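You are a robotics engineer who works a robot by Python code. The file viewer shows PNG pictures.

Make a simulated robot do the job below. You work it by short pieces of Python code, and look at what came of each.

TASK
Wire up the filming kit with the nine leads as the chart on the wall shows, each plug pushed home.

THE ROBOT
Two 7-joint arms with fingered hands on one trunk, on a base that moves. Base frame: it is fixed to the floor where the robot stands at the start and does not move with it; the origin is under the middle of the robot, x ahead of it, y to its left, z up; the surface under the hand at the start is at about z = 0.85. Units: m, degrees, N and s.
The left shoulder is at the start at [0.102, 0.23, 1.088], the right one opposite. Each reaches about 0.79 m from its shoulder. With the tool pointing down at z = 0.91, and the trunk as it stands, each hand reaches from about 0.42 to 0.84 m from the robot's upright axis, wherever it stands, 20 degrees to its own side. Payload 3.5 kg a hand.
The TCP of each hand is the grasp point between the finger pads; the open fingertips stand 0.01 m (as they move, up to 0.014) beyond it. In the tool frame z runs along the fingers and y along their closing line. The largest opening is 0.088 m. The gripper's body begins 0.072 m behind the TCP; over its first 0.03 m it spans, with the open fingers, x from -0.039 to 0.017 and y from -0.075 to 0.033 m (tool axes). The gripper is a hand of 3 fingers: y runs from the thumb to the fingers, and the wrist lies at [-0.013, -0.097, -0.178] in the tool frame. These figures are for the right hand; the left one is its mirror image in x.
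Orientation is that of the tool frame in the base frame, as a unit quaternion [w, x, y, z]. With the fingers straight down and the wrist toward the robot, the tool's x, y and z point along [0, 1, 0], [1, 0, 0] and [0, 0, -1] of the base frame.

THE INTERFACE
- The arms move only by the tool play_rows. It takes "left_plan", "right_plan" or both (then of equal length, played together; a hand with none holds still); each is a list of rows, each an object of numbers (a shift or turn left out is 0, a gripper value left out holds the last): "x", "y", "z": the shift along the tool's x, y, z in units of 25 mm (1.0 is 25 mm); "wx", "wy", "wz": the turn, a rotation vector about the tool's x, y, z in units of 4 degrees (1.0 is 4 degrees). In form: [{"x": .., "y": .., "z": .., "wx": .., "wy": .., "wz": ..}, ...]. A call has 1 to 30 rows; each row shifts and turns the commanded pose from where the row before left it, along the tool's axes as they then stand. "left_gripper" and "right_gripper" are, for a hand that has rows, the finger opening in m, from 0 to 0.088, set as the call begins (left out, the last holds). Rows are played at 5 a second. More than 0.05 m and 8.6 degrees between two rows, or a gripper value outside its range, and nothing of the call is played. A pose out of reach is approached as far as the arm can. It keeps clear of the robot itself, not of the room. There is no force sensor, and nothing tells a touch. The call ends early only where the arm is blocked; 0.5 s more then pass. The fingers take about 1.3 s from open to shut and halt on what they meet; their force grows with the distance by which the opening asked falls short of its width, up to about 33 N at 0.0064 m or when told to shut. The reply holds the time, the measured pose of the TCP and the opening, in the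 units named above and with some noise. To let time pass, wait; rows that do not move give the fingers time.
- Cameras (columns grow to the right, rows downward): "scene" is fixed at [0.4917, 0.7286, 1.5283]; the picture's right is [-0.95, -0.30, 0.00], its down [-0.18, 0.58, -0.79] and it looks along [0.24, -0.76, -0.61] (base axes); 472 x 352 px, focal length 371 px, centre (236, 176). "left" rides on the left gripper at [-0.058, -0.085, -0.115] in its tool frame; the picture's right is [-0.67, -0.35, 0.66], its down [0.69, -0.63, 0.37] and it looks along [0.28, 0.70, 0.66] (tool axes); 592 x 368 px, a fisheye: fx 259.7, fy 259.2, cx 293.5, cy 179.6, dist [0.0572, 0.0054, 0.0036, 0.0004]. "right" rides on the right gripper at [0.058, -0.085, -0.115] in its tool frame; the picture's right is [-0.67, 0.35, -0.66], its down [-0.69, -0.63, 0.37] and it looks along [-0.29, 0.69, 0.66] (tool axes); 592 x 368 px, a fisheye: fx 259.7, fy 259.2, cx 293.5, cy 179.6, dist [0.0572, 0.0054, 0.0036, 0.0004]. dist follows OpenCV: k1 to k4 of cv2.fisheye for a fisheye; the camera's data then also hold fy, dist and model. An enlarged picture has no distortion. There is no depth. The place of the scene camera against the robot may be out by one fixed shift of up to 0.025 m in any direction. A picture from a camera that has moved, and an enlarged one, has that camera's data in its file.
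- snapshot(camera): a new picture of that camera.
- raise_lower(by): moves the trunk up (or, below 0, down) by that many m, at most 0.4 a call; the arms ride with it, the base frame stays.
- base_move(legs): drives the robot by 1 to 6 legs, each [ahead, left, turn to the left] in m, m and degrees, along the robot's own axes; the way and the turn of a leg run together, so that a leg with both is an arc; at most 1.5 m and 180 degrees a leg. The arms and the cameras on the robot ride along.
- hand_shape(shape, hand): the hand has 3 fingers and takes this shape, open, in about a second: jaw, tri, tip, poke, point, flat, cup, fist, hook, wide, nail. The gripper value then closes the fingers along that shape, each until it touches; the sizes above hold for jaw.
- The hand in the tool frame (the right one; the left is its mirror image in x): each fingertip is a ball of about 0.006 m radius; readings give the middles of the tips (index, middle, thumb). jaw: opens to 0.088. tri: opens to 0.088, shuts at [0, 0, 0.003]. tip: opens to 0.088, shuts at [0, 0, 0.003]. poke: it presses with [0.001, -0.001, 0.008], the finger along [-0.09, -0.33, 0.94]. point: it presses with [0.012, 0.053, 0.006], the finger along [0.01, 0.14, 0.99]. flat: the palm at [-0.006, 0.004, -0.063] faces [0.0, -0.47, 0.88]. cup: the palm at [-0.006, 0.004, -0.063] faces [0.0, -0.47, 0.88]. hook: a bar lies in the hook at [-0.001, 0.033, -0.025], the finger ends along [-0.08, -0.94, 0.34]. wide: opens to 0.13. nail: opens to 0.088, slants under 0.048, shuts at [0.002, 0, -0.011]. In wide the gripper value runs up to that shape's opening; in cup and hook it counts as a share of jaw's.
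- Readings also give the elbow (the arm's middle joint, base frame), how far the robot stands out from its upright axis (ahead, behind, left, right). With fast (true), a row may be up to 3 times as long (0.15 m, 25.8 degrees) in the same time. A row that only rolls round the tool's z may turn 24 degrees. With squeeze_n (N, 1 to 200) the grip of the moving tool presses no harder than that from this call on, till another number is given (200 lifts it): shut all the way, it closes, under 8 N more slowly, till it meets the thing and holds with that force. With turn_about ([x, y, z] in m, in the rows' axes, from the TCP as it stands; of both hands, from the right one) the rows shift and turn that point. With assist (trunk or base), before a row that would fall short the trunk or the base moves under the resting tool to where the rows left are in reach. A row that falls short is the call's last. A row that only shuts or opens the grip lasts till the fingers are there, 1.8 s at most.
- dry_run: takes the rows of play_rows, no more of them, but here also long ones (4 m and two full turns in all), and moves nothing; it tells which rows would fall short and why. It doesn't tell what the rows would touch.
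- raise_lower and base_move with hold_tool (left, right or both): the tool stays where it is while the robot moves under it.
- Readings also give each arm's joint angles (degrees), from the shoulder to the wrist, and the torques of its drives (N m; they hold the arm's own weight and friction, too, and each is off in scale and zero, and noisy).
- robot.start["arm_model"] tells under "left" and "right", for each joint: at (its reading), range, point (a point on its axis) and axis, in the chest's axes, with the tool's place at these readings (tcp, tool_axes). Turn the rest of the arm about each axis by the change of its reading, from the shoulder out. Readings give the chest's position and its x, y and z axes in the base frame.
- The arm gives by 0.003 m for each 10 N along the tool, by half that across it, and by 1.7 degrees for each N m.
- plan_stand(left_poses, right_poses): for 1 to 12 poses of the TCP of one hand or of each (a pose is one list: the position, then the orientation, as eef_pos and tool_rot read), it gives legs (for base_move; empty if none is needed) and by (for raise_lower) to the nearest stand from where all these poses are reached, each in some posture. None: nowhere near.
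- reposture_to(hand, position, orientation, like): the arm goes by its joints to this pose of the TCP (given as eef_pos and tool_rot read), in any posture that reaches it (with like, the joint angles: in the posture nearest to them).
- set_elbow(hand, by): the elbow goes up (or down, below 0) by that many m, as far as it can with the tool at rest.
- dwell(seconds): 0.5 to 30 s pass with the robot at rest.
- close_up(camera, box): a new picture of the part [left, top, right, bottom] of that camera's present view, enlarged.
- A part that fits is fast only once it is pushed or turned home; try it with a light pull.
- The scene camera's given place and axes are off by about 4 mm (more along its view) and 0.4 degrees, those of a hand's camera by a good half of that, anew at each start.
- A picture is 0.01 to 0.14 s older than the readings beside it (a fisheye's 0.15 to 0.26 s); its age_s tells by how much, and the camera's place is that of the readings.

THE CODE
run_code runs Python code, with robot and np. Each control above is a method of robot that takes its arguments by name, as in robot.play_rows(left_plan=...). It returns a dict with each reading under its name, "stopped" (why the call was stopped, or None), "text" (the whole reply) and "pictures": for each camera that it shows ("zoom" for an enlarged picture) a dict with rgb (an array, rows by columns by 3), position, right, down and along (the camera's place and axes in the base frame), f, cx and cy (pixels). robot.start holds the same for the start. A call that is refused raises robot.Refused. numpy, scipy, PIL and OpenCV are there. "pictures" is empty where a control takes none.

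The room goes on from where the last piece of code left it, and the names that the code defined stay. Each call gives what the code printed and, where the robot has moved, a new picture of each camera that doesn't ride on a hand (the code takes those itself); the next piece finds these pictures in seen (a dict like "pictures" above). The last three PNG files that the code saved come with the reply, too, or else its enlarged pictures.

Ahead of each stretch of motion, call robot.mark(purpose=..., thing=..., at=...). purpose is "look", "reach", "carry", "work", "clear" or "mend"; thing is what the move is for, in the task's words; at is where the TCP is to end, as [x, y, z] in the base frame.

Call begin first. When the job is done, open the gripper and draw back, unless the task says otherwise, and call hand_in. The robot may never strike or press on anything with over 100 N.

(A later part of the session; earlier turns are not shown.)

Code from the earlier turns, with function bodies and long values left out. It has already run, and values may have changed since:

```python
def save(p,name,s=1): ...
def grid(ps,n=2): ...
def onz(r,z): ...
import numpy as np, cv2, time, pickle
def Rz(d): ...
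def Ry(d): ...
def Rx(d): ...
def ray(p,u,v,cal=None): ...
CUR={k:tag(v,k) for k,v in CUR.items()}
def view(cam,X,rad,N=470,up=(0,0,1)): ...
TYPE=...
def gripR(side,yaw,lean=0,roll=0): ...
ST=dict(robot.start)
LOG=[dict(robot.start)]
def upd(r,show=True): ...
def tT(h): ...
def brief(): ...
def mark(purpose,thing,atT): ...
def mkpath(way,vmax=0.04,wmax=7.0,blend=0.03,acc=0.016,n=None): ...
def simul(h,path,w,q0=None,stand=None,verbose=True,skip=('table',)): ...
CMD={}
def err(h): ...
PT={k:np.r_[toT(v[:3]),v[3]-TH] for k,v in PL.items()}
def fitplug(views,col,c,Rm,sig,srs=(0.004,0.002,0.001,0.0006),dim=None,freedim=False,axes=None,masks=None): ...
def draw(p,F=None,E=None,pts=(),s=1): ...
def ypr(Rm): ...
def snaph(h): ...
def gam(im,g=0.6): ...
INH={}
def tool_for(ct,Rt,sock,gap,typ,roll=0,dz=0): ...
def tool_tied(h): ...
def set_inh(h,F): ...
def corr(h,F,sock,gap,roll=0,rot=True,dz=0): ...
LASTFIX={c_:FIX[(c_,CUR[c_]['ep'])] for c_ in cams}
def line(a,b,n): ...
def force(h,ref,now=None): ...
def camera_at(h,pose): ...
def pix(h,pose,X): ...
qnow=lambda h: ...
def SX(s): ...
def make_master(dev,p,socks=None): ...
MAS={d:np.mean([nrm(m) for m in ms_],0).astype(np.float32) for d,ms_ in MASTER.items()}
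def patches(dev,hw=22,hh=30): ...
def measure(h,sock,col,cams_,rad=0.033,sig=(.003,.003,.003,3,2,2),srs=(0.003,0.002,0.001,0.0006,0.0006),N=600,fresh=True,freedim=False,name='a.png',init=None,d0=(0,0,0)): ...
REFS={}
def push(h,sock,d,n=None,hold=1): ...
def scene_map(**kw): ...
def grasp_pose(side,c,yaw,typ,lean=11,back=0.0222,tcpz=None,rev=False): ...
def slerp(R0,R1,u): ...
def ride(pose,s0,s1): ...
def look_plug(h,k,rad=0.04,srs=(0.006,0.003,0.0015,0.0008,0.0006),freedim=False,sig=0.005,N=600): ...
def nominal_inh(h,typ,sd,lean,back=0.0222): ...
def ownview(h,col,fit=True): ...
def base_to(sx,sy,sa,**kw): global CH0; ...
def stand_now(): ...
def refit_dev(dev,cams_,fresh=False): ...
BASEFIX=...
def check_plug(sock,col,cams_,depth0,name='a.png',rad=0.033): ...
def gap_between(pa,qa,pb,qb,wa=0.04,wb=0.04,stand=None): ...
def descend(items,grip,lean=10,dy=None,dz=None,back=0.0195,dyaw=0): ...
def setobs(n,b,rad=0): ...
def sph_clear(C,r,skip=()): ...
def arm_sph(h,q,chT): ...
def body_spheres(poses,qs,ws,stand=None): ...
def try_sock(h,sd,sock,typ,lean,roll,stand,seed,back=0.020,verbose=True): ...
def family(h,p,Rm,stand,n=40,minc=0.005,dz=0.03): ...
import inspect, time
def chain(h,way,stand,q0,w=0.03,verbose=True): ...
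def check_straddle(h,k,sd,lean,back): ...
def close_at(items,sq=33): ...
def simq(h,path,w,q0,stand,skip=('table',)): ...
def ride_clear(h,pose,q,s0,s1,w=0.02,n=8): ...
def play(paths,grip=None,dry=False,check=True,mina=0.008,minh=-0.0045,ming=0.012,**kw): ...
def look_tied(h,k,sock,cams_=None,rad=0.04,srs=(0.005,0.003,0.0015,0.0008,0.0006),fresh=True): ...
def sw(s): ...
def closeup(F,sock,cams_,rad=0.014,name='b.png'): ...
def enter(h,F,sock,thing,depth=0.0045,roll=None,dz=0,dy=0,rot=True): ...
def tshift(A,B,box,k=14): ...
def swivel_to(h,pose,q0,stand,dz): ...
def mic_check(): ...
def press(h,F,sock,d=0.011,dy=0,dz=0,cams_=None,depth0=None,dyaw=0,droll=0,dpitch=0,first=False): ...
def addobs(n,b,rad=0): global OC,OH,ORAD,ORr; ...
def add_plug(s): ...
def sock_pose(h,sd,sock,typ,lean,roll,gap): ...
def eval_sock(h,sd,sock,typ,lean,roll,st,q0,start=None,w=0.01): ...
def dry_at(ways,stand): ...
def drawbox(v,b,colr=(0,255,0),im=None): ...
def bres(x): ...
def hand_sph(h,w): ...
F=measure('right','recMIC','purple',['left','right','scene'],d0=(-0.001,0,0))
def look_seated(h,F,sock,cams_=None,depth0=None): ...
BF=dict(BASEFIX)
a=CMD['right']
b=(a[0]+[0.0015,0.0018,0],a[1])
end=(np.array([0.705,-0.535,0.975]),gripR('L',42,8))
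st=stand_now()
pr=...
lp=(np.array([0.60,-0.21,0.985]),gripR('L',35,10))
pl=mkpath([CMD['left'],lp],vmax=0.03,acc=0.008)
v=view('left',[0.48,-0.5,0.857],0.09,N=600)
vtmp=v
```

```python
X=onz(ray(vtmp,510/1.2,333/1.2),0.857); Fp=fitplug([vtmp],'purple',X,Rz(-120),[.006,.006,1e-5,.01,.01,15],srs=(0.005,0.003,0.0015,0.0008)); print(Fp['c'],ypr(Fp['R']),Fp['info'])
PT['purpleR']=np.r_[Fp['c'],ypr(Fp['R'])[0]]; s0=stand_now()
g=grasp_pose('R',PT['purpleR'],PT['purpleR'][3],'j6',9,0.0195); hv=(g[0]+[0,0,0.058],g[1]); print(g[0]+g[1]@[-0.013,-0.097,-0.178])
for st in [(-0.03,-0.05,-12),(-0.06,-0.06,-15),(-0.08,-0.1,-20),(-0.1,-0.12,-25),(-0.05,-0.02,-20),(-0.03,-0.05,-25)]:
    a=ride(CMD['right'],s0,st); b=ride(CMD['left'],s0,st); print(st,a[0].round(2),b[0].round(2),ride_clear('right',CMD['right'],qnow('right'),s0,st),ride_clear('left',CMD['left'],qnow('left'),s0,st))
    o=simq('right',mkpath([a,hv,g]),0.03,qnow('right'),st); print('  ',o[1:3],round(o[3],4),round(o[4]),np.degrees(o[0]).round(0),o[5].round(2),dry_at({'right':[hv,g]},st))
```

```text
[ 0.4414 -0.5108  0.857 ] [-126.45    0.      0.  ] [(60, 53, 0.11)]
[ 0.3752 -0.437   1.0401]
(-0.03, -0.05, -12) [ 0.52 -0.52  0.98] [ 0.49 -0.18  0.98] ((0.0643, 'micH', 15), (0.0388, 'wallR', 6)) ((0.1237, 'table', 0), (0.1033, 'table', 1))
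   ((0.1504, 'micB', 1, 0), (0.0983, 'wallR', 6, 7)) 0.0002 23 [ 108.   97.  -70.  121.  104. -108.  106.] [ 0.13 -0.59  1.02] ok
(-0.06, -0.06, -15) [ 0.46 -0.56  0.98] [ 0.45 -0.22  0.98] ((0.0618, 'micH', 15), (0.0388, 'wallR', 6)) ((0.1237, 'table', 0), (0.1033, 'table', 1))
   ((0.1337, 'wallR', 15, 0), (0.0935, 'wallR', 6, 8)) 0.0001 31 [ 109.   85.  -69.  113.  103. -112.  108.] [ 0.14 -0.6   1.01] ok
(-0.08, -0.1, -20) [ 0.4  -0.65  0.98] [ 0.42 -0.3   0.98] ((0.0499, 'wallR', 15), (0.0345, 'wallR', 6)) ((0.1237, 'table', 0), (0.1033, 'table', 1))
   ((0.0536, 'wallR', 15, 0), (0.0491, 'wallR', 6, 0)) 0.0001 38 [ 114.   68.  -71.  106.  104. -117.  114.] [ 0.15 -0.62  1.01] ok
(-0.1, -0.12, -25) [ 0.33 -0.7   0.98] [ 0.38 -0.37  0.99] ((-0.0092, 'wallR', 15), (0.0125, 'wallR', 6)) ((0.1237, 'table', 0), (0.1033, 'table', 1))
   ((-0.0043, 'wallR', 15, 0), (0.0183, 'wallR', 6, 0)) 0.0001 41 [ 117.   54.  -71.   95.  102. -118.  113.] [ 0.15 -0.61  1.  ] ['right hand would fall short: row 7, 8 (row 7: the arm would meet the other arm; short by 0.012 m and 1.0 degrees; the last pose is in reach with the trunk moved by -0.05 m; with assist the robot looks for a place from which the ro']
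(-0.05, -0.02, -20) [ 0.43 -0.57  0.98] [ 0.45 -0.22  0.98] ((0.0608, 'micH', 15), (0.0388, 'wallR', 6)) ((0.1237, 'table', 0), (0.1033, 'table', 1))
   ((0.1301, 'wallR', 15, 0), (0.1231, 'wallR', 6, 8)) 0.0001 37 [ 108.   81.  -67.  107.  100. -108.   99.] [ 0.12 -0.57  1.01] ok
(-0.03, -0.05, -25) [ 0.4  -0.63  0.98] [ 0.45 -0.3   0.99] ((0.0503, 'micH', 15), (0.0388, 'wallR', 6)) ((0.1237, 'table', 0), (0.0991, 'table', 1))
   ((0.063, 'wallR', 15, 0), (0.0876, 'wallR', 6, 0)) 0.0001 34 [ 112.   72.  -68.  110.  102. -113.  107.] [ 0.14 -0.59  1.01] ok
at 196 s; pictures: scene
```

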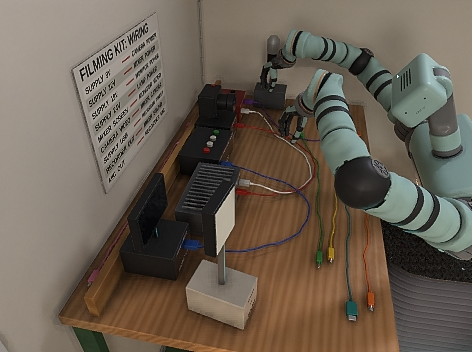

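```python
def poke_pose(X,yaw,roll,lean=0):
    Rm=gripR('L',yaw,lean,roll); return np.array(X)-Rm@np.array([-0.001,-0.001,0.008]),Rm
sA=(-0.035,-0.05,-15); a=ride(CMD['right'],s0,sA); qg=simq('right',mkpath([a,hv,g]),0.03,qnow('right'),sA)[0]
inh=nominal_inh('right','j6','R',9,0.0195); b0=ride(CMD['left'],s0,sA)
for sD in [(0.045,-0.19,-25),(0.05,-0.2,-22),(0.04,-0.2,-28),(0.03,-0.2,-30),(0.06,-0.18,-25)]:
  print('==',sD)
  for roll in (30,38):
    pre=tool_for(*inh,'mic',0.008,'j6',-roll); hm=tool_for(*inh,'mic',-0.036,'j6',-roll)
    p1=(np.array([0.53,-0.40,0.94]),gripR('R',-45,9,10)); q,wh1,wa1,e1,m1,_=simq('right',mkpath([g,hv,p1]),0.01,qg,sA); whr,war=ride_clear('right',p1,q,sA,sD); p2=ride(p1,sA,sD)
    o=simq('right',mkpath([p2,(pre[0]+[-0.005,0.02,0.02],pre[1]),pre]),0.008,q,sD,('table','micB')); o2=simq('right',line(pre,hm,5),0.008,o[0],sD,('table','micB'))
    print(' R roll',roll,p2[0].round(2),'ride',whr[:2],war[:2],'to pre',o[1][:2],o[2][:2],'pre elbow',o[5].round(2),'ins',o2[1][:2],o2[2][:2],round(o2[3],3),round(min(o[4],o2[4])),np.degrees(o2[0]).round(0))
  for yaw,roll in ((35,-30),(35,-42),(20,-42)):
    pk=poke_pose([0.69,-0.642,0.917],yaw,roll); b=ride(b0,sA,sD); o3=simq('left',mkpath([b,(pk[0]+[0,0.02,0.04],pk[1]),pk]),0.004,qnow('left'),sD,('table','micB'))
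    print(' L',yaw,roll,o3[1][:2],o3[2][:2],round(o3[3],3),round(o3[4]),np.degrees(o3[0]).round(0),o3[5].round(2),'gap',gap_between(pk,o3[0],hm,o2[0],0.004,0.008,sD),gap_between(pk,o3[0],pre,o[0],0.004,0.008,sD),pix('left',pk,SX('mic')))
```

```text
== (0.045, -0.19, -25)
 R roll 30 [ 0.54 -0.63  0.94] ride (0.0344, 'wallR') (-0.0362, 'wallR') to pre (0.0317, 'wallR') (-0.0351, 'wallR') pre elbow [ 0.31 -0.67  0.99] ins (0.0147, 'micH') (0.0152, 'micH') 0.0 24 [ 119.   36.  -50.   32.  126. -130.  -50.]
 R roll 38 [ 0.54 -0.63  0.94] ride (0.0344, 'wallR') (-0.0362, 'wallR') to pre (0.0349, 'wallR') (-0.0349, 'wallR') pre elbow [ 0.31 -0.67  0.99] ins (0.0221, 'micH') (0.0224, 'micH') 0.0 28 [ 117.   37.  -51.   41.  122. -130.  -46.]
 L 35 -30 (0.0075, 'micH') (0.055, 'table') 0.0 29 [126.  24. -81.  54.  69. -43.  61.] [ 0.53 -0.21  1.01] gap 0.004 0.039 [404. 206.]
 L 35 -42 (0.014, 'micS') (0.046, 'table') 0.0 29 [118.  27. -75.  65.  38. -42.  81.] [ 0.55 -0.19  0.98] gap 0.003 0.039 [406. 209.]
 L 20 -42 (0.0139, 'micS') (0.0424, 'table') 0.0 29 [115.  29. -70.  59.  63. -23.  39.] [ 0.56 -0.18  0.96] gap 0.016 0.055 [400. 204.]
== (0.05, -0.2, -22)
 R roll 30 [ 0.57 -0.62  0.94] ride (0.0478, 'wallR') (-0.0358, 'wallR') to pre (0.0317, 'wallR') (-0.0349, 'wallR') pre elbow [ 0.31 -0.69  0.98] ins (0.0147, 'micH') (0.0039, 'wallR') 0.0 22 [ 114.   45.  -50.   47.  132. -132.  -41.]
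 R roll 38 [ 0.57 -0.62  0.94] ride (0.0478, 'wallR') (-0.0358, 'wallR') to pre (0.0479, 'wallR') (-0.0347, 'wallR') pre elbow [ 0.32 -0.69  0.99] ins (0.0221, 'micH') (0.0058, 'wallR') 0.0 26 [ 114.   45.  -52.   53.  127. -133.  -38.]
 L 35 -30 (0.0075, 'micH') (0.0555, 'table') 0.0 29 [127.  20. -81.  52.  70. -42.  59.] [ 0.53 -0.21  1.01] gap 0.004 0.039 [404. 206.]
 L 35 -42 (0.014, 'micS') (0.0465, 'table') 0.0 29 [120.  24. -75.  63.  38. -41.  81.] [ 0.55 -0.19  0.98] gap 0.003 0.039 [406. 209.]
 L 20 -42 (0.0139, 'micS') (0.043, 'table') 0.0 29 [116.  25. -70.  58.  65. -22.  36.] [ 0.56 -0.18  0.96] gap 0.016 0.055 [400. 204.]
== (0.04, -0.2, -28)
 R roll 30 [ 0.51 -0.67  0.94] ride (0.0023, 'wallR') (-0.0552, 'wallR') to pre (0.0029, 'wallR') (-0.0538, 'wallR') pre elbow [ 0.31 -0.66  0.99] ins (0.0147, 'micH') (0.0192, 'micH') 0.004 6 [ 127.   22.  -51.    8.  120. -124.  -65.]
 R roll 38 [ 0.51 -0.67  0.94] ride (0.0023, 'wallR') (-0.0552, 'wallR') to pre (0.0036, 'wallR') (-0.0536, 'wallR') pre elbow [ 0.31 -0.66  0.99] ins (0.0221, 'micH') (0.0224, 'micH') 0.0 24 [ 122.   27.  -52.   26.  117. -126.  -54.]
 L 35 -30 (0.0071, 'micH') (0.0536, 'table') 0.0 29 [125.  32. -81.  63.  66. -46.  67.] [ 0.55 -0.21  1.01] gap 0.004 0.039 [404. 206.]
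 L 35 -42 (0.014, 'micS') (0.0453, 'table') 0.0 29 [116.  35. -74.  73.  37. -45.  84.] [ 0.57 -0.19  0.98] gap 0.003 0.039 [406. 209.]
 L 20 -42 (0.0139, 'micS') (0.0409, 'table') 0.0 29 [112.  37. -68.  68.  58. -25.  45.] [ 0.58 -0.17  0.96] gap 0.016 0.055 [400. 204.]
== (0.03, -0.2, -30)
 R roll 30 [ 0.49 -0.68  0.94] ride (-0.0116, 'wallR') (-0.0603, 'wallR') to pre (-0.0107, 'wallR') (-0.0588, 'wallR') pre elbow [ 0.31 -0.64  1.  ] ins (0.0147, 'micH') (0.0319, 'wallR') 0.027 15 [ 122.   21.  -20.   19.   92. -131.  -58.]
 R roll 38 [ 0.49 -0.68  0.94] ride (-0.0116, 'wallR') (-0.0603, 'wallR') to pre (-0.0102, 'wallR') (-0.0587, 'wallR') pre elbow [ 0.31 -0.64  1.  ] ins (0.0221, 'micH') (0.0353, 'micH') 0.013 5 [ 128.   16.  -41.    7.  100. -120.  -67.]
 L 35 -30 (0.0073, 'micH') (0.0545, 'table') 0.0 29 [123.  36. -81.  65.  66. -46.  66.] [ 0.55 -0.21  1.01] gap 0.004 0.039 [404. 206.]
 L 35 -42 (0.014, 'micS') (0.0447, 'table') 0.0 29 [115.  39. -74.  75.  38. -45.  83.] [ 0.57 -0.19  0.98] gap 0.003 0.039 [406. 209.]
 L 20 -42 (0.0139, 'micS') (0.0406, 'table') 0.0 29 [111.  40. -68.  69.  59. -25.  44.] [ 0.57 -0.17  0.96] gap 0.016 0.055 [400. 204.]
== (0.06, -0.18, -25)
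 R roll 30 [ 0.56 -0.62  0.94] ride (0.0444, 'wallR') (-0.0262, 'wallR') to pre (0.0317, 'wallR') (-0.0253, 'wallR') pre elbow [ 0.31 -0.67  0.98] ins (0.0147, 'micH') (0.0151, 'micH') 0.0 23 [ 116.   41.  -49.   41.  130. -132.  -46.]
 R roll 38 [ 0.56 -0.62  0.94] ride (0.0444, 'wallR') (-0.0262, 'wallR') to pre (0.0446, 'wallR') (-0.0251, 'wallR') pre elbow [ 0.31 -0.67  0.98] ins (0.0221, 'micH') (0.0224, 'micH') 0.0 27 [ 115.   41.  -51.   48.  125. -132.  -42.]
 L 35 -30 (0.0074, 'micH') (0.0492, 'table') 0.0 29 [127.  22. -82.  54.  68. -44.  64.] [ 0.54 -0.21  1.01] gap 0.004 0.039 [404. 206.]
 L 35 -42 (0.014, 'micS') (0.0466, 'table') 0.0 29 [120.  25. -76.  65.  38. -44.  84.] [ 0.56 -0.19  0.98] gap 0.003 0.039 [406. 209.]
 L 20 -42 (0.0139, 'micS') (0.0426, 'table') 0.0 29 [116.  27. -70.  60.  58. -24.  45.] [ 0.57 -0.17  0.96] gap 0.016 0.055 [400. 204.]
at 196 s; pictures: none, as the robot has not moved
```

```python
sA=(-0.045,-0.06,-20); a=ride(CMD['right'],s0,sA); print(a[0],ride_clear('right',CMD['right'],qnow('right'),s0,sA)); o=simq('right',mkpath([a,hv,g]),0.03,qnow('right'),sA); qg=o[0]; print(o[1:3],np.degrees(qg).round(0)); b0=ride(CMD['left'],s0,sA)
for sD in [(0.055,-0.155,-21),(0.06,-0.145,-20),(0.045,-0.16,-22)]:
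  print('==',sD); roll=36
  pre=tool_for(*inh,'mic',0.008,'j6',-roll); hm=tool_for(*inh,'mic',-0.036,'j6',-roll)
  for P1,y1,r1 in (((0.52,-0.50),-25,22),((0.54,-0.46),-20,25)):
    p1=(np.array([*P1,0.94]),gripR('R',y1,9,r1)); q,wh1,wa1,e1,m1,_=simq('right',mkpath([g,hv,p1]),0.01,qg,sA); whr,war=ride_clear('right',p1,q,sA,sD); p2=ride(p1,sA,sD)
    o=simq('right',mkpath([p2,(pre[0]+[-0.005,0.02,0.02],pre[1]),pre]),0.008,q,sD,('table','micB')); o2=simq('right',line(pre,hm,5),0.008,o[0],sD,('table','micB'))
    print(' R',P1,wa1[:2],p2[0].round(2),'ride',whr[:2],war[:2],'to pre',o[1][:2],o[2][:2],'pre elbow',o[5].round(2),'ins',o2[1][:2],o2[2][:2],round(o2[3],3),round(min(o[4],o2[4])),np.degrees(o2[0]).round(0))
  for xx,yaw,roll in ((0.70,20,-45),(0.735,30,-45),(0.72,25,-50)):
    pk=poke_pose([xx,-0.641,0.917],yaw,roll); b=ride(b0,sA,sD); o3=simq('left',mkpath([b,(pk[0]+[0,0.02,0.04],pk[1]),pk]),0.004,qnow('left'),sD,('table','micB'))
    print(' L',xx,yaw,roll,o3[1][:2],o3[2][:2],round(o3[3],3),round(o3[4]),np.degrees(o3[0]).round(0),o3[5].round(2),'gap',gap_between(pk,o3[0],hm,o2[0],0.004,0.008,sD),pix('left',pk,SX('mic')),camera_at('left',pk)[0].round(3))
```

```text
[ 0.4327 -0.6053  0.975 ] ((0.0552, 'micH', 15), (0.0388, 'wallR', 6))
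((0.0918, 'wallR', 15, 0), (0.0885, 'wallR', 6, 0)) [ 111.   78.  -69.  112.  103. -113.  109.]
== (0.055, -0.155, -21)
 R (0.52, -0.5) (0.0906, 'wallR') [ 0.61 -0.6   0.94] ride (0.0372, 'micB') (0.0579, 'wallR') to pre (0.049, 'wallR') (0.0344, 'wallR') pre elbow [ 0.31 -0.66  0.97] ins (0.0195, 'micH') (0.0198, 'micH') 0.0 25 [ 111.   47.  -44.   47.  124. -137.  -43.]
 R (0.54, -0.46) (0.0906, 'wallR') [ 0.63 -0.57  0.94] ride (0.0541, 'micB') (0.071, 'micH') to pre (0.049, 'wallR') (0.0349, 'wallR') pre elbow [ 0.32 -0.66  0.97] ins (0.0195, 'micH') (0.0198, 'micH') 0.0 24 [ 111.   47.  -42.   47.  124. -138.  -43.]
 L 0.7 20 -45 (0.0113, 'micS') (0.0426, 'table') 0.0 29 [119.   9. -65.  32.  93. -16.  -3.] [ 0.51 -0.19  0.96] gap 0.026 [413. 196.] [ 0.596 -0.522  0.945]
 L 0.735 30 -45 (0.0145, 'micH') (0.0468, 'table') 0.002 9 [123.  -0. -65.  11.  93. -13.  -4.] [ 0.47 -0.23  0.97] gap 0.046 [469. 168.] [ 0.612 -0.542  0.945]
 L 0.72 25 -50 (0.011, 'micS') (0.0436, 'table') 0.0 28 [120.   9. -77.  30.  54.  -5.  42.] [ 0.51 -0.2   0.96] gap 0.039 [444. 180.] [ 0.605 -0.53   0.932]
== (0.06, -0.145, -20)
 R (0.52, -0.5) (0.0906, 'wallR') [ 0.62 -0.58  0.94] ride (0.0433, 'micB') (0.0633, 'micH') to pre (0.049, 'wallR') (0.038, 'wallR') pre elbow [ 0.32 -0.65  0.97] ins (0.0195, 'micH') (0.0198, 'micH') 0.0 24 [ 109.   50.  -43.   50.  126. -138.  -43.]
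 R (0.54, -0.46) (0.0906, 'wallR') [ 0.64 -0.55  0.94] ride (0.0694, 'micB') (0.0779, 'micH') to pre (0.049, 'wallR') (0.0384, 'wallR') pre elbow [ 0.32 -0.65  0.97] ins (0.0195, 'micH') (0.0198, 'micH') 0.0 24 [ 109.   50.  -42.   50.  125. -139.  -42.]
 L 0.7 20 -45 (0.0113, 'micS') (0.0444, 'table') 0.0 9 [122.  -3. -46.  11. 109. -20. -36.] [ 0.47 -0.22  0.97] gap 0.026 [413. 196.] [ 0.596 -0.522  0.945]
 L 0.735 30 -45 (0.0147, 'micH') (0.0468, 'table') 0.012 9 [124.  -2. -73.  11.  95. -12.   2.] [ 0.47 -0.22  0.97] gap 0.046 [469. 168.] [ 0.612 -0.542  0.945]
 L 0.72 25 -50 (0.011, 'micS') (0.0463, 'table') 0.002 9 [ 128.   -3. -133.   11.   67.   11.   80.] [ 0.47 -0.22  0.96] gap 0.039 [444. 180.] [ 0.605 -0.53   0.932]
== (0.045, -0.16, -22)
 R (0.52, -0.5) (0.0906, 'wallR') [ 0.59 -0.62  0.94] ride (0.0404, 'micB') (0.0481, 'wallR') to pre (0.049, 'wallR') (0.0404, 'wallR') pre elbow [ 0.31 -0.65  0.98] ins (0.0195, 'micH') (0.0199, 'micH') 0.0 25 [ 114.   42.  -44.   40.  120. -135.  -48.]
 R (0.54, -0.46) (0.0906, 'wallR') [ 0.62 -0.58  0.94] ride (0.0521, 'micB') (0.0743, 'micH') to pre (0.049, 'wallR') (0.0409, 'wallR') pre elbow [ 0.31 -0.65  0.97] ins (0.0195, 'micH') (0.0199, 'micH') 0.0 24 [ 114.   42.  -43.   40.  120. -136.  -47.]
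 L 0.7 20 -45 (0.0113, 'micS') (0.0429, 'table') 0.0 29 [118.  12. -65.  35.  92. -16.  -1.] [ 0.51 -0.19  0.96] gap 0.026 [413. 196.] [ 0.596 -0.522  0.945]
 L 0.735 30 -45 (0.0145, 'micH') (0.047, 'table') 0.0 16 [122.   5. -70.  18.  87. -13.   7.] [ 0.48 -0.23  0.97] gap 0.046 [469. 168.] [ 0.612 -0.542  0.945]
 L 0.72 25 -50 (0.011, 'micS') (0.0434, 'table') 0.0 29 [119.  12. -75.  33.  54.  -6.  41.] [ 0.51 -0.2   0.96] gap 0.039 [444. 180.] [ 0.605 -0.53   0.932]
at 196 s; pictures: none, as the robot has not moved
```

```python
mark('reach','purple lead, right plug',g[0])
cl=ride_clear('right',CMD['right'],qnow('right'),s0,sA),ride_clear('left',CMD['left'],qnow('left'),s0,sA); assert min(c[0] for cc in cl for c in cc)>0.03
base_to(*sA); a=CMD['right']; b=CMD['left']; print(a[0],b[0])
pr=mkpath([a,(hv[0]+[0,-0.012,0.02],hv[1]),hv],vmax=0.035); lp=(np.array([0.56,-0.24,0.985]),gripR('L',25,5,-20)); pl=mkpath([b,lp],n=len(pr))
r=play({'right':pr+[hv],'left':pl},{'right':0.031})
F,img=look_plug('right','purpleR',rad=0.045); v=view('right',SX('mic'),0.06,N=600)
save(grid([img,gam(draw(v,pts=[SX('mic')]),0.7)],2),'a.png',1.1); brief()
```

```text
stand [ -0.046  -0.066 -20.87 ] stopped None
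[ 0.4268 -0.6154  0.9742] [ 0.4533 -0.2753  0.9837]
purpleR [ 0.4398 -0.5105  0.8568] [-126.6   -0.    -0. ] [(142, 141, 0.08)] [29.9 14.7 14.6]
t 200.3 stand [ -0.046  -0.064 -20.87 ] chest [0.0579, -0.0896, 0.9477]
  left [ 0.5571 -0.2391  0.9849] w 0.0269 q [127.9, 68.5, -72.8, 105.7, 98.0, -59.4, 48.4] elbow [0.455 0.18  1.064]
  right [ 0.4435 -0.5081  0.9217] w 0.0308 q [119.2, 76.4, -67.9, 107.8, 112.6, -120.4, 108.6] elbow [ 0.138 -0.596  1.041]
at 200 s; pictures: scene, a.png
```

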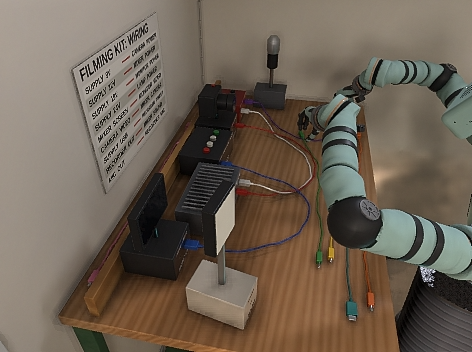

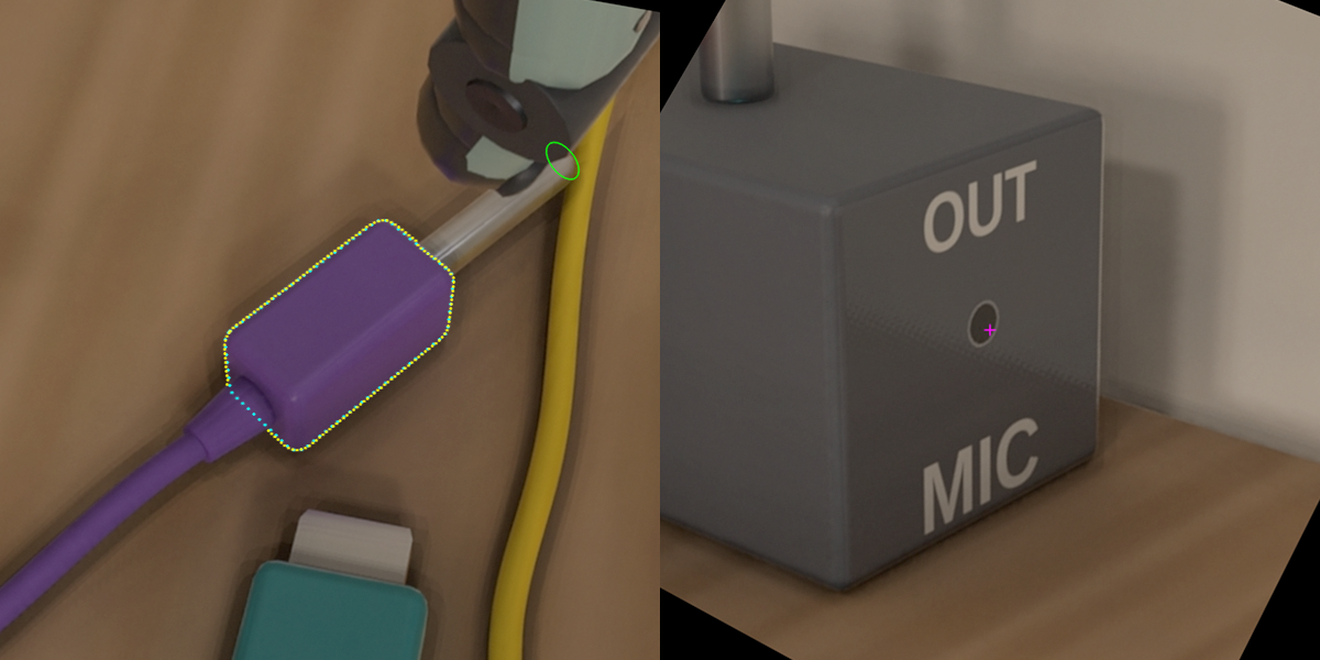

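```python
vm=view('right',SX('mic')-[0,0,0.004],0.056,N=700); MAS['micd']=make_master('micd',vm); print(MAS['micd'].shape,len(patches('micd')))
descend({'right':(F,'R')},{'right':0.031},lean=9,back=0.0195,dz={'right':-0.0005})
F1,img=check_straddle('right','purpleR','R',9,0.0195)
mm=MAS['micd']; mm=np.clip((mm-mm.min())/(mm.max()-mm.min())*255,0,255).astype(np.uint8); mm=cv2.resize(np.dstack([mm]*3) if mm.ndim==2 else mm,(600,600))
save(grid([img,mm],2),'a.png',1.1)
```

```text
tie right ['mic'] 0 patches [-0.9 -0.3 -0.9] [ 0.02  0.03 -0.03] rms 0.02
(385, 340) 39
right d [-0.0019  0.0015 -0.0596]
DRY ok
{'right': ([0.4418, -0.5065, 0.8613], [-2.1, 0.6, 1.3])}
purpleR [ 0.4385 -0.5075  0.8568] [-124.81    0.      0.  ] [(127, 82, 0.19)] [29.9 14.7 14.6]
nominal [-4.2 -3.   5.3] in tool [-2.4 -2.6  5. ] [ 177.96   -9.18 -179.46] [ 0.4425 -0.5065  0.8614]
tips in plug frame [[-6.4, 23.5, 0.8], [6.8, 23.8, 2.2], [-3.5, -19.3, 2.4]]
at 202 s; pictures: scene, a.png
```

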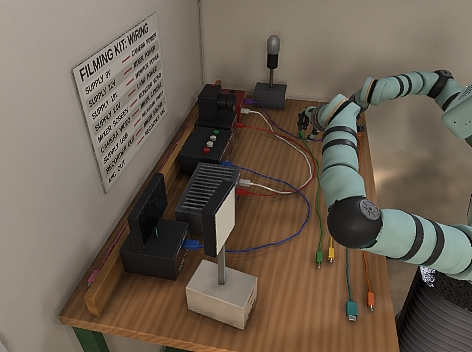

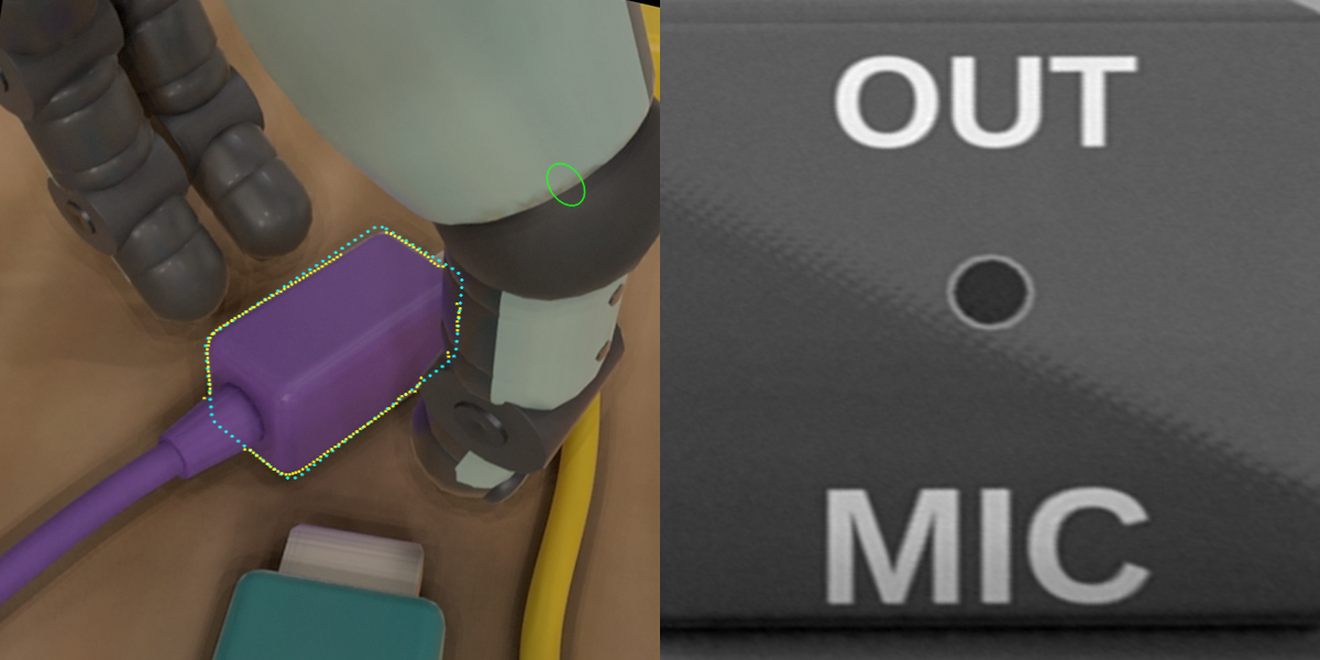

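```python
def check_straddle(h,k,sd,lean,back):
    typ=TYPE[k[:-1]]; INH[h]=nominal_inh(h,typ,sd,lean,back)
    F1,img=look_plug(h,k,srs=(0.003,0.0015,0.0008)); v=F1['views'][0]
    F1=fitplug([v],k[:-1],F1['c'],F1['R'],[.004,.004,.003,.01,.01,4],srs=(0.0012,0.0008,0.0006,0.0006)); tp,tR=tool_tied(h)
    print(F1['info'],F1['c'],'nominal',(INH[h][0]*1000).round(1),'in tool',(tR.T@(F1['c']-tp)*1000).round(1),ypr(tR.T@F1['R']),tp)
    w=ST[h+'_width']/2+0.006; sg=1 if h=='right' else -1
    tips=np.array([[0.005*sg,w,0.0033],[-0.009*sg,w,0.0033],[0,-w,0.0025]])@tR.T+tp; print('tips in plug frame',((tips-F1['c'])@F1['R']*1000).round(1).tolist())
    return F1,gam(draw(v,F1,F1['E'][0]),0.7)
F1,img=check_straddle('right','purpleR','R',9,0.0195); save(img,'a.png',1)
```

```text
purpleR [ 0.4386 -0.5074  0.8568] [-124.46    0.      0.  ] [(140, 80, 0.23)] [29.9 14.7 14.6]
[(133, 128, 0.05)] [ 0.4388 -0.5095  0.8545] nominal [-4.2 -3.   5.3] in tool [-3.5 -1.1  7.5] [-179.54   -9.2  -179.86] [ 0.4425 -0.5065  0.8614]
tips in plug frame [[-9.2, 22.5, 2.7], [4.6, 22.6, 5.0], [-4.1, -20.4, 4.5]]
at 202 s; pictures: a.png
```

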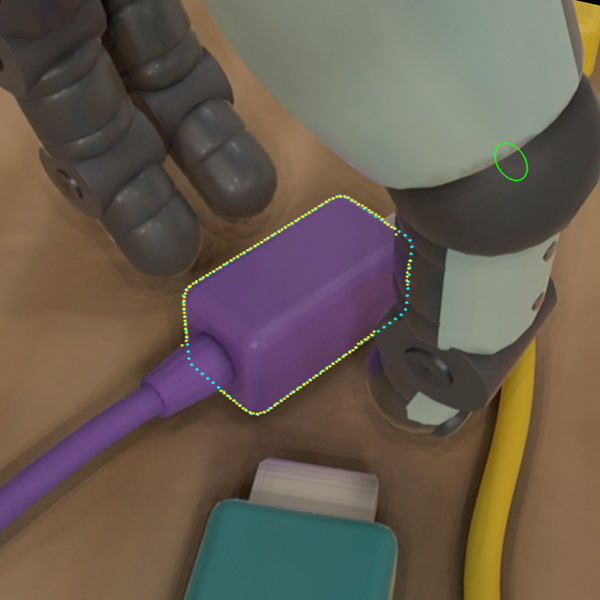

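```python
close_at({'right':(F1,[-0.0003,0.0,-0.0033])},sq=18)
INH['right']=(np.array([-0.0038,-0.003,0.0045]),INH['right'][1]); F2,img=ownview('right','purple'); save(img,'a.png',1)
sA=stand_now(); sD=(0.052,-0.16,-22); a=CMD['right']
p1=(np.array([0.535,-0.475,0.945]),gripR('R',-22,9,24)); pr=mkpath([a,(a[0]+[0.012,0.004,0.05],a[1]),p1],vmax=0.035,acc=0.01)
lp=(np.array([0.545,-0.335,0.995]),gripR('L',22,3,-28))
o=simq('right',pr,0.01,qnow('right'),sA); print(o[1:],ride_clear('right',p1,o[0],sA,sD),gap_between(CMD['left'],qnow('left'),p1,o[0],0.027,0.01)); print(ride(CMD['left'],sA,sD)[0],ride(p1,sA,sD)[0])
```

```text
{'right': (0.0075, [0.4444, -0.5061, 0.8631])}
right [(88, 87, 0.03)] in tool [-4.5 -3.6  5. ] [-177.03  -11.37  178.63] 0.0075
((0.181, 'micB', 15, 7), (0.0885, 'wallR', 6, 0), np.float64(6.255441835268218e-05), np.float64(27.519520766579227), array([ 0.2598, -0.5067,  1.0158])) ((0.0472, 'micB', 24), (0.0671, 'micH', 15)) 0.155
[ 0.655  -0.3478  0.985 ] [ 0.6254 -0.5823  0.945 ]
at 203 s; pictures: scene, a.png
```

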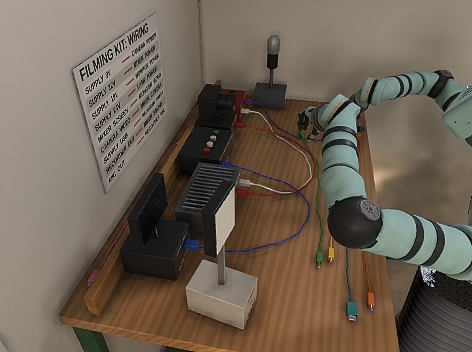

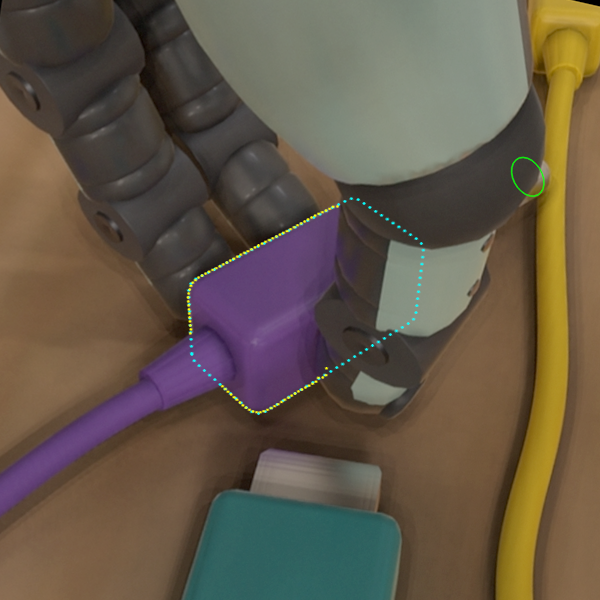

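```python
print(err('right'),force('right',LOG[-2]))
p1=(np.array([0.497,-0.505,0.94]),gripR('R',-18,9,26)); pr=mkpath([a,(a[0]+[0.008,0.002,0.05],a[1]),p1],vmax=0.035,acc=0.01)
o=simq('right',pr,0.01,qnow('right'),sA); print(o[1:3],ride_clear('right',p1,o[0],sA,sD))
pre=tool_for(*INH['right'],'mic',0.009,'j6',-36); mark('carry','purple lead, right plug',pre[0])
r=play({'right':pr})
F2,img=ownview('right','purple'); assert F2['info'][0][1]>55
cl=ride_clear('right',tT('right'),qnow('right'),stand_now(),sD),ride_clear('left',CMD['left'],qnow('left'),stand_now(),sD); print(cl); assert min(c[0] for cc in cl for c in cc)>0.025
base_to(*sD); brief()
F2,img2=ownview('right','purple'); snaph('left'); save(grid([img,img2],2),'a.png',1); save(gam(CUR['right']['rgb'],0.7),'b.png',2)
```

```text
(array([ 1.8, -1.1,  5.7]), array([-0.28, -0.46, -0.04])) [ -3.2   2.5 -10.3]
((0.1829, 'wallR', 41, 19), (0.0883, 'wallR', 6, 0)) ((0.0523, 'micB', 12), (0.043, 'wallR', 6))
right [(82, 81, 0.03)] in tool [-4.1 -3.3  5.2] [-179.54  -10.23  179.6 ] 0.0074
(((0.0527, 'micB', 12), (0.04, 'wallR', 6)), ((0.1146, 'camL2', 14), (0.0564, 'table', 0)))
stand [  0.052  -0.162 -21.97 ] stopped None
t 210.0 stand [  0.052  -0.162 -21.97 ] chest [0.1644, -0.1784, 0.9472]
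  left [ 0.6523 -0.3502  0.9859] w 0.0269 q [128.0, 68.6, -72.8, 105.8, 98.0, -59.5, 48.5] elbow [0.555 0.071 1.067]
  right [ 0.5848 -0.6141  0.9421] w 0.0074 q [115.6, 56.8, -51.7, 66.1, 143.1, -133.3, -9.6] elbow [ 0.31  -0.653  1.015]
right [(82, 81, 0.04)] in tool [-4.1 -3.3  5.1] [-178.82   -9.51  178.72] 0.0074
at 210 s; pictures: scene, a.png, b.png
```

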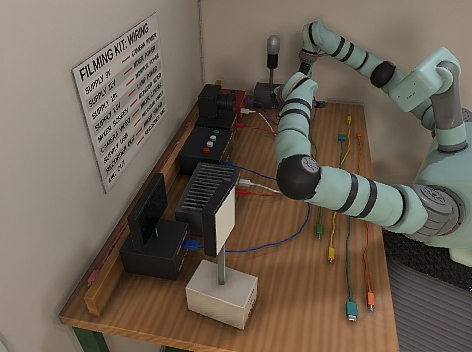

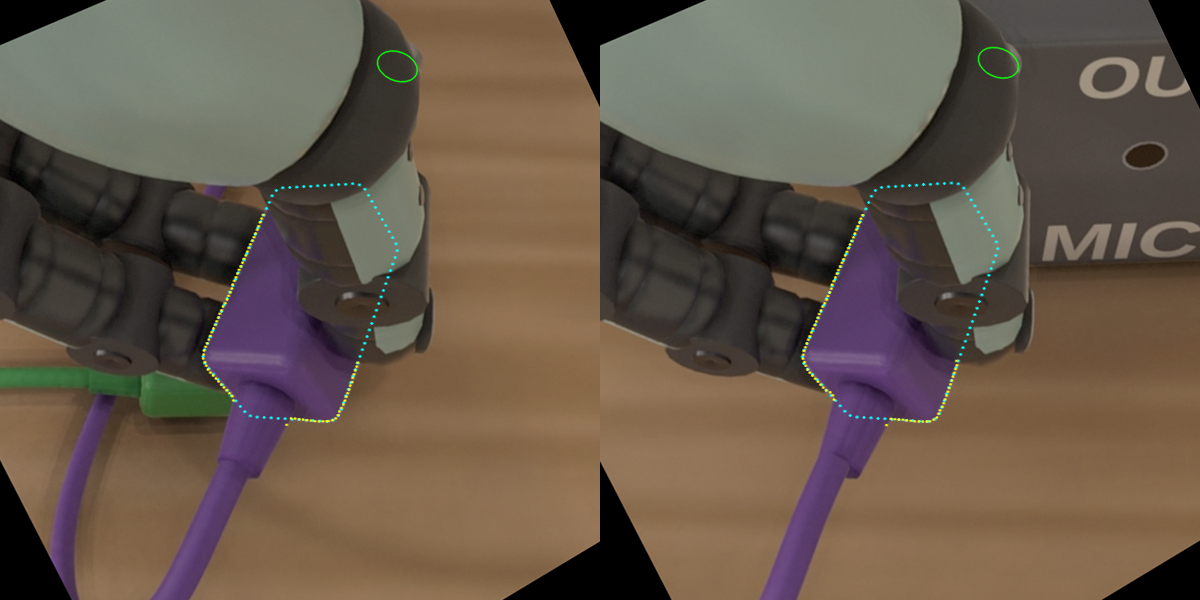

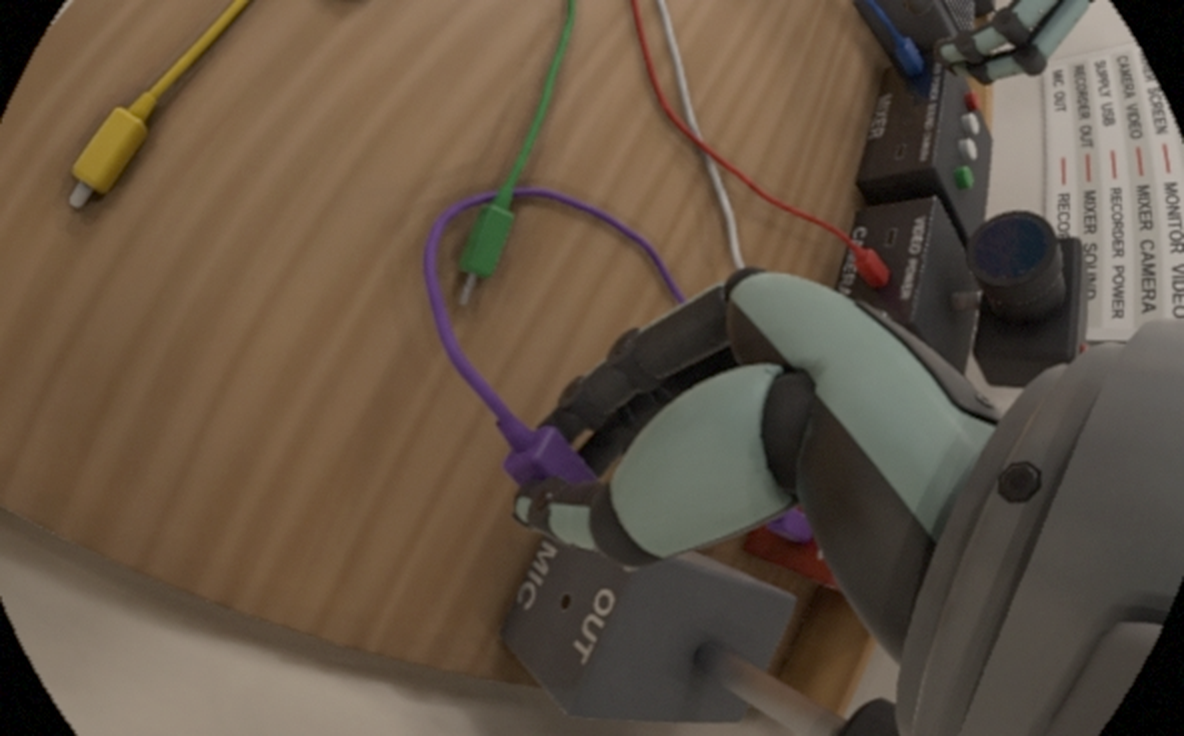

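```python
INH['right']=(np.array([-0.0041,-0.0033,0.0051]),Rz(-179)@Ry(-9.8)@Rx(179)); print(ypr(INH['right'][1]))
t=tool_for(*INH['right'],'mic',0.010,'j6',-36); offR=t[1]@np.array([0,0.0035,0])+[0,0,-0.0005]; pre=(t[0]-offR,t[1]); a=CMD['right']
pk=poke_pose([0.708,-0.6415,0.9206],22,-38); hvL=(pk[0]+[0,0.012,0.022],pk[1]); b=CMD['left']
pr=mkpath([a,(pre[0]+[-0.006,0.012,0.022],slerp(a[1],pre[1],0.85)),pre],vmax=0.02,acc=0.007,blend=0.02)
pl=mkpath([b,(np.array([0.70,-0.54,0.975]),slerp(b[1],pk[1],0.85)),hvL],vmax=0.035,acc=0.008); pr=pr+[pre]*(len(pl)-len(pr))
ql=simul('left',pl,0.004); qr=simul('right',pr,0.008); print(gap_between(hvL,ql,pre,qr,0.004,0.008))
ok=play({'left':pl,'right':pr},dry=True)
if ok:
    mark('reach','microphone (to steady it)',hvL[0])
    r=upd(robot.hand_shape(shape='poke',hand='left')); print(ST['left_width'],ST['left_fingertips'],ST['left_shape'])
```

```text
[-179.    -9.8  179. ]
left 13 rows; hand (0.0059, 'micH', 3, 12) arm (0.0492, 'table', 1, 12) ikerr 0.0002 margin (31, 4, 12) q [123.  13. -65.  33.  93. -28.   8.] elbow [ 0.518 -0.197  0.985]
right 13 rows; hand (0.0418, 'wallR', 44, 6) arm (0.0313, 'wallR', 6, 5) ikerr 0.0002 margin (21, 5, 0) q [ 107.   56.  -45.   65.  135. -139.  -34.] elbow [ 0.313 -0.659  0.975]
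0.069
DRY ok
0.0 [[-0.0007, 0.0039, 0.0032], [0.0069, -0.0035, -0.0346], [-0.0082, 0.0013, -0.0323]] poke
at 212 s; pictures: scene
```

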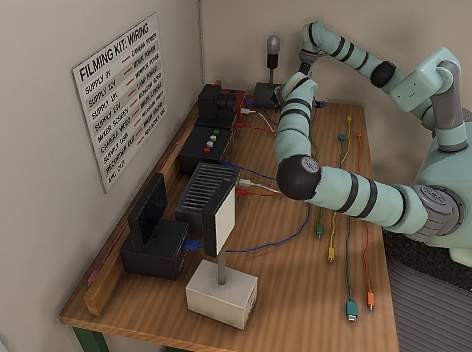

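```python
hvL=(pk[0]+[0,0.017,0.018],pk[1]); pl=mkpath([b,(np.array([0.70,-0.53,0.97]),slerp(b[1],pk[1],0.85)),hvL],vmax=0.035,acc=0.008)
mark('carry','purple lead, right plug',pre[0])
r=play({'left':pl+[hvL],'right':pr+[pre]}); print(err('right'),err('left'),ST['right_width']); time.sleep(0.5)
LASTFIX['right']=np.r_[offR*2,0,0,0]; LASTFIX['left']=np.zeros(6)
F=measure('right','mic','purple',['left','right','scene']); closeup(F,'mic',['left','right','scene'])
```

```text
(array([ 0.6,  0.6, -0.5]), array([ 0.08, -0.05, -0.28])) (array([-0.7,  0.7,  1.3]), array([ 0.28, -0.13, -0.28])) 0.0079
  tie left [] 25 patches [ 2.4 -2.6 -0.5] [0.03 0.1  0.09] rms 0.19
  tie right [] 14 patches [-0.8  0.2 -2.4] [-0.03  0.06  0.03] rms 0.22
  tie scene [] 1 patches [-0.5 -2.9  7.8] [-0.34 -0.   -0.02] rms 0.1
  sigma tip mm [0.08 0.24 0.42] deg [1.  0.6 0.3] fix {'left': [2.5, -2.7, -0.5], 'right': [-1.4, 0.1, -1.8], 'scene': [-0.4, -3.6, 7.4]}
tip-socket mm [-9.51 -6.19  2.33] ypr [ -3.21  -2.15 -39.28] [(68, 67, 0.05), (80, 78, 0.08), (0, 1, 0.0)] D [29.9 14.7 14.6] in tool [-4.6 -3.4  4.1] [-175.25   -9.72  174.94]
at 215 s; pictures: scene, a.png, b.png
```

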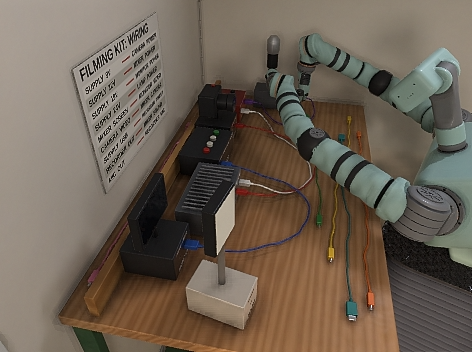

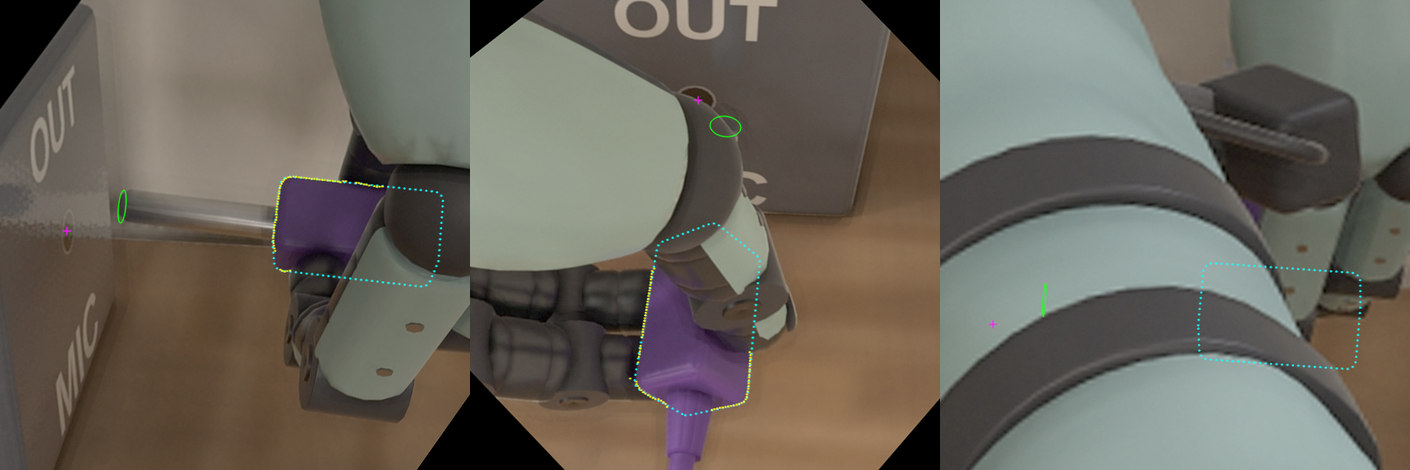

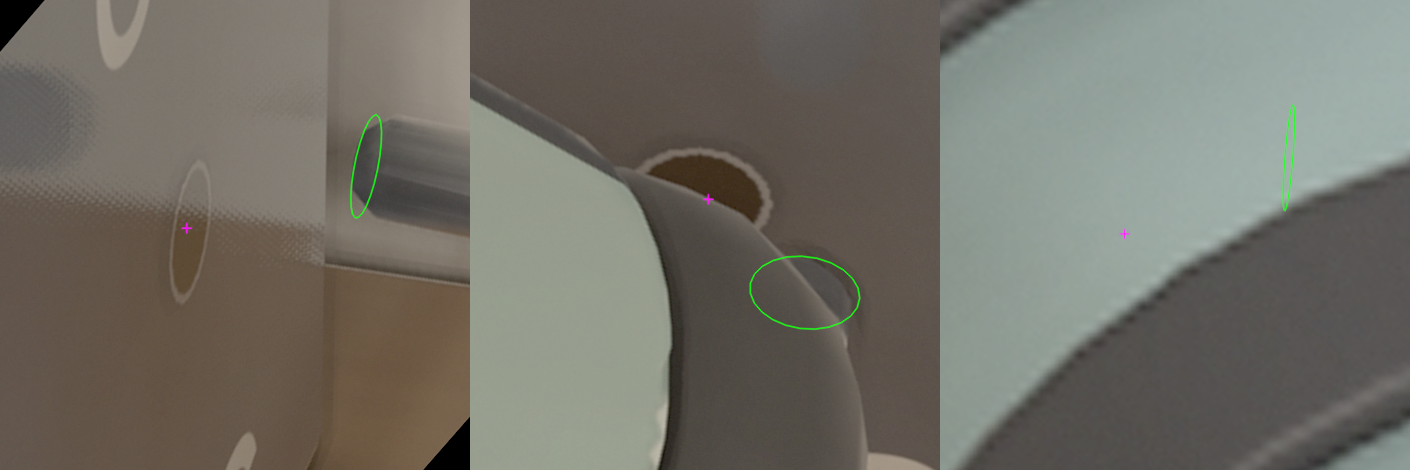

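```python
LASTFIX['scene']=np.array([-0.0005,0.0,0.0003,0,0,0]); set_inh('right',F)
t1=corr('right',F,'mic',0.004,roll=-38); b=CMD['left']; dn=(pk[0]+[0,0.001,-0.0045],pk[1]); REFS['left']=dict(ST)
pl=mkpath([b,(pk[0]+[0,0.002,0.008],pk[1]),dn],vmax=0.007,acc=0.004,blend=0.008); pr=line(CMD['right'],t1,5)
mark('work','microphone (steadied for the purple plug)',dn[0])
r=play({'left':pl+[dn],'right':pr},minh=-0.012); print('left force',force('left',REFS['left']),err('left'),err('right'),ST['left_fingertips']); time.sleep(0.5)
F=measure('right','mic','purple',['left','right']); closeup(F,'mic',['left','right']); save(gam(CUR['left']['rgb'],0.7),'c.png',2)
```

```text
left force [-1.1  0.2 -5.8] (array([-0.1,  1. ,  4.4]), array([-0.07, -0.18, -0.28])) (array([-0.5, -1.1, -1.8]), array([-0.25,  0.09, -0.05])) [[-0.0017, 0.001, 0.003], [0.0071, -0.0027, -0.04], [-0.0042, -0.003, -0.0339]]
  tie left [] 25 patches [ 1.2 -0.2 -2.4] [0.04 0.07 0.12] rms 0.16
  tie right [] 17 patches [-0.2 -0.1 -3.4] [-0.06  0.05  0.02] rms 0.86
  sigma tip mm [0.07 0.24 0.3 ] deg [0.9 0.4 0.3] fix {'left': [1.2, -0.2, -2.4], 'right': [-0.5, -0.1, -3.1]}
tip-socket mm [-4.54  2.28 -3.27] ypr [  2.57   3.13 -41.36] [(75, 68, 0.06), (90, 85, 0.07)] D [29.9 14.7 14.6] in tool [-5.1 -3.6  3.5] [-179.03  -10.92  172.54]
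at 217 s; pictures: scene, a.png, b.png, c.png
```

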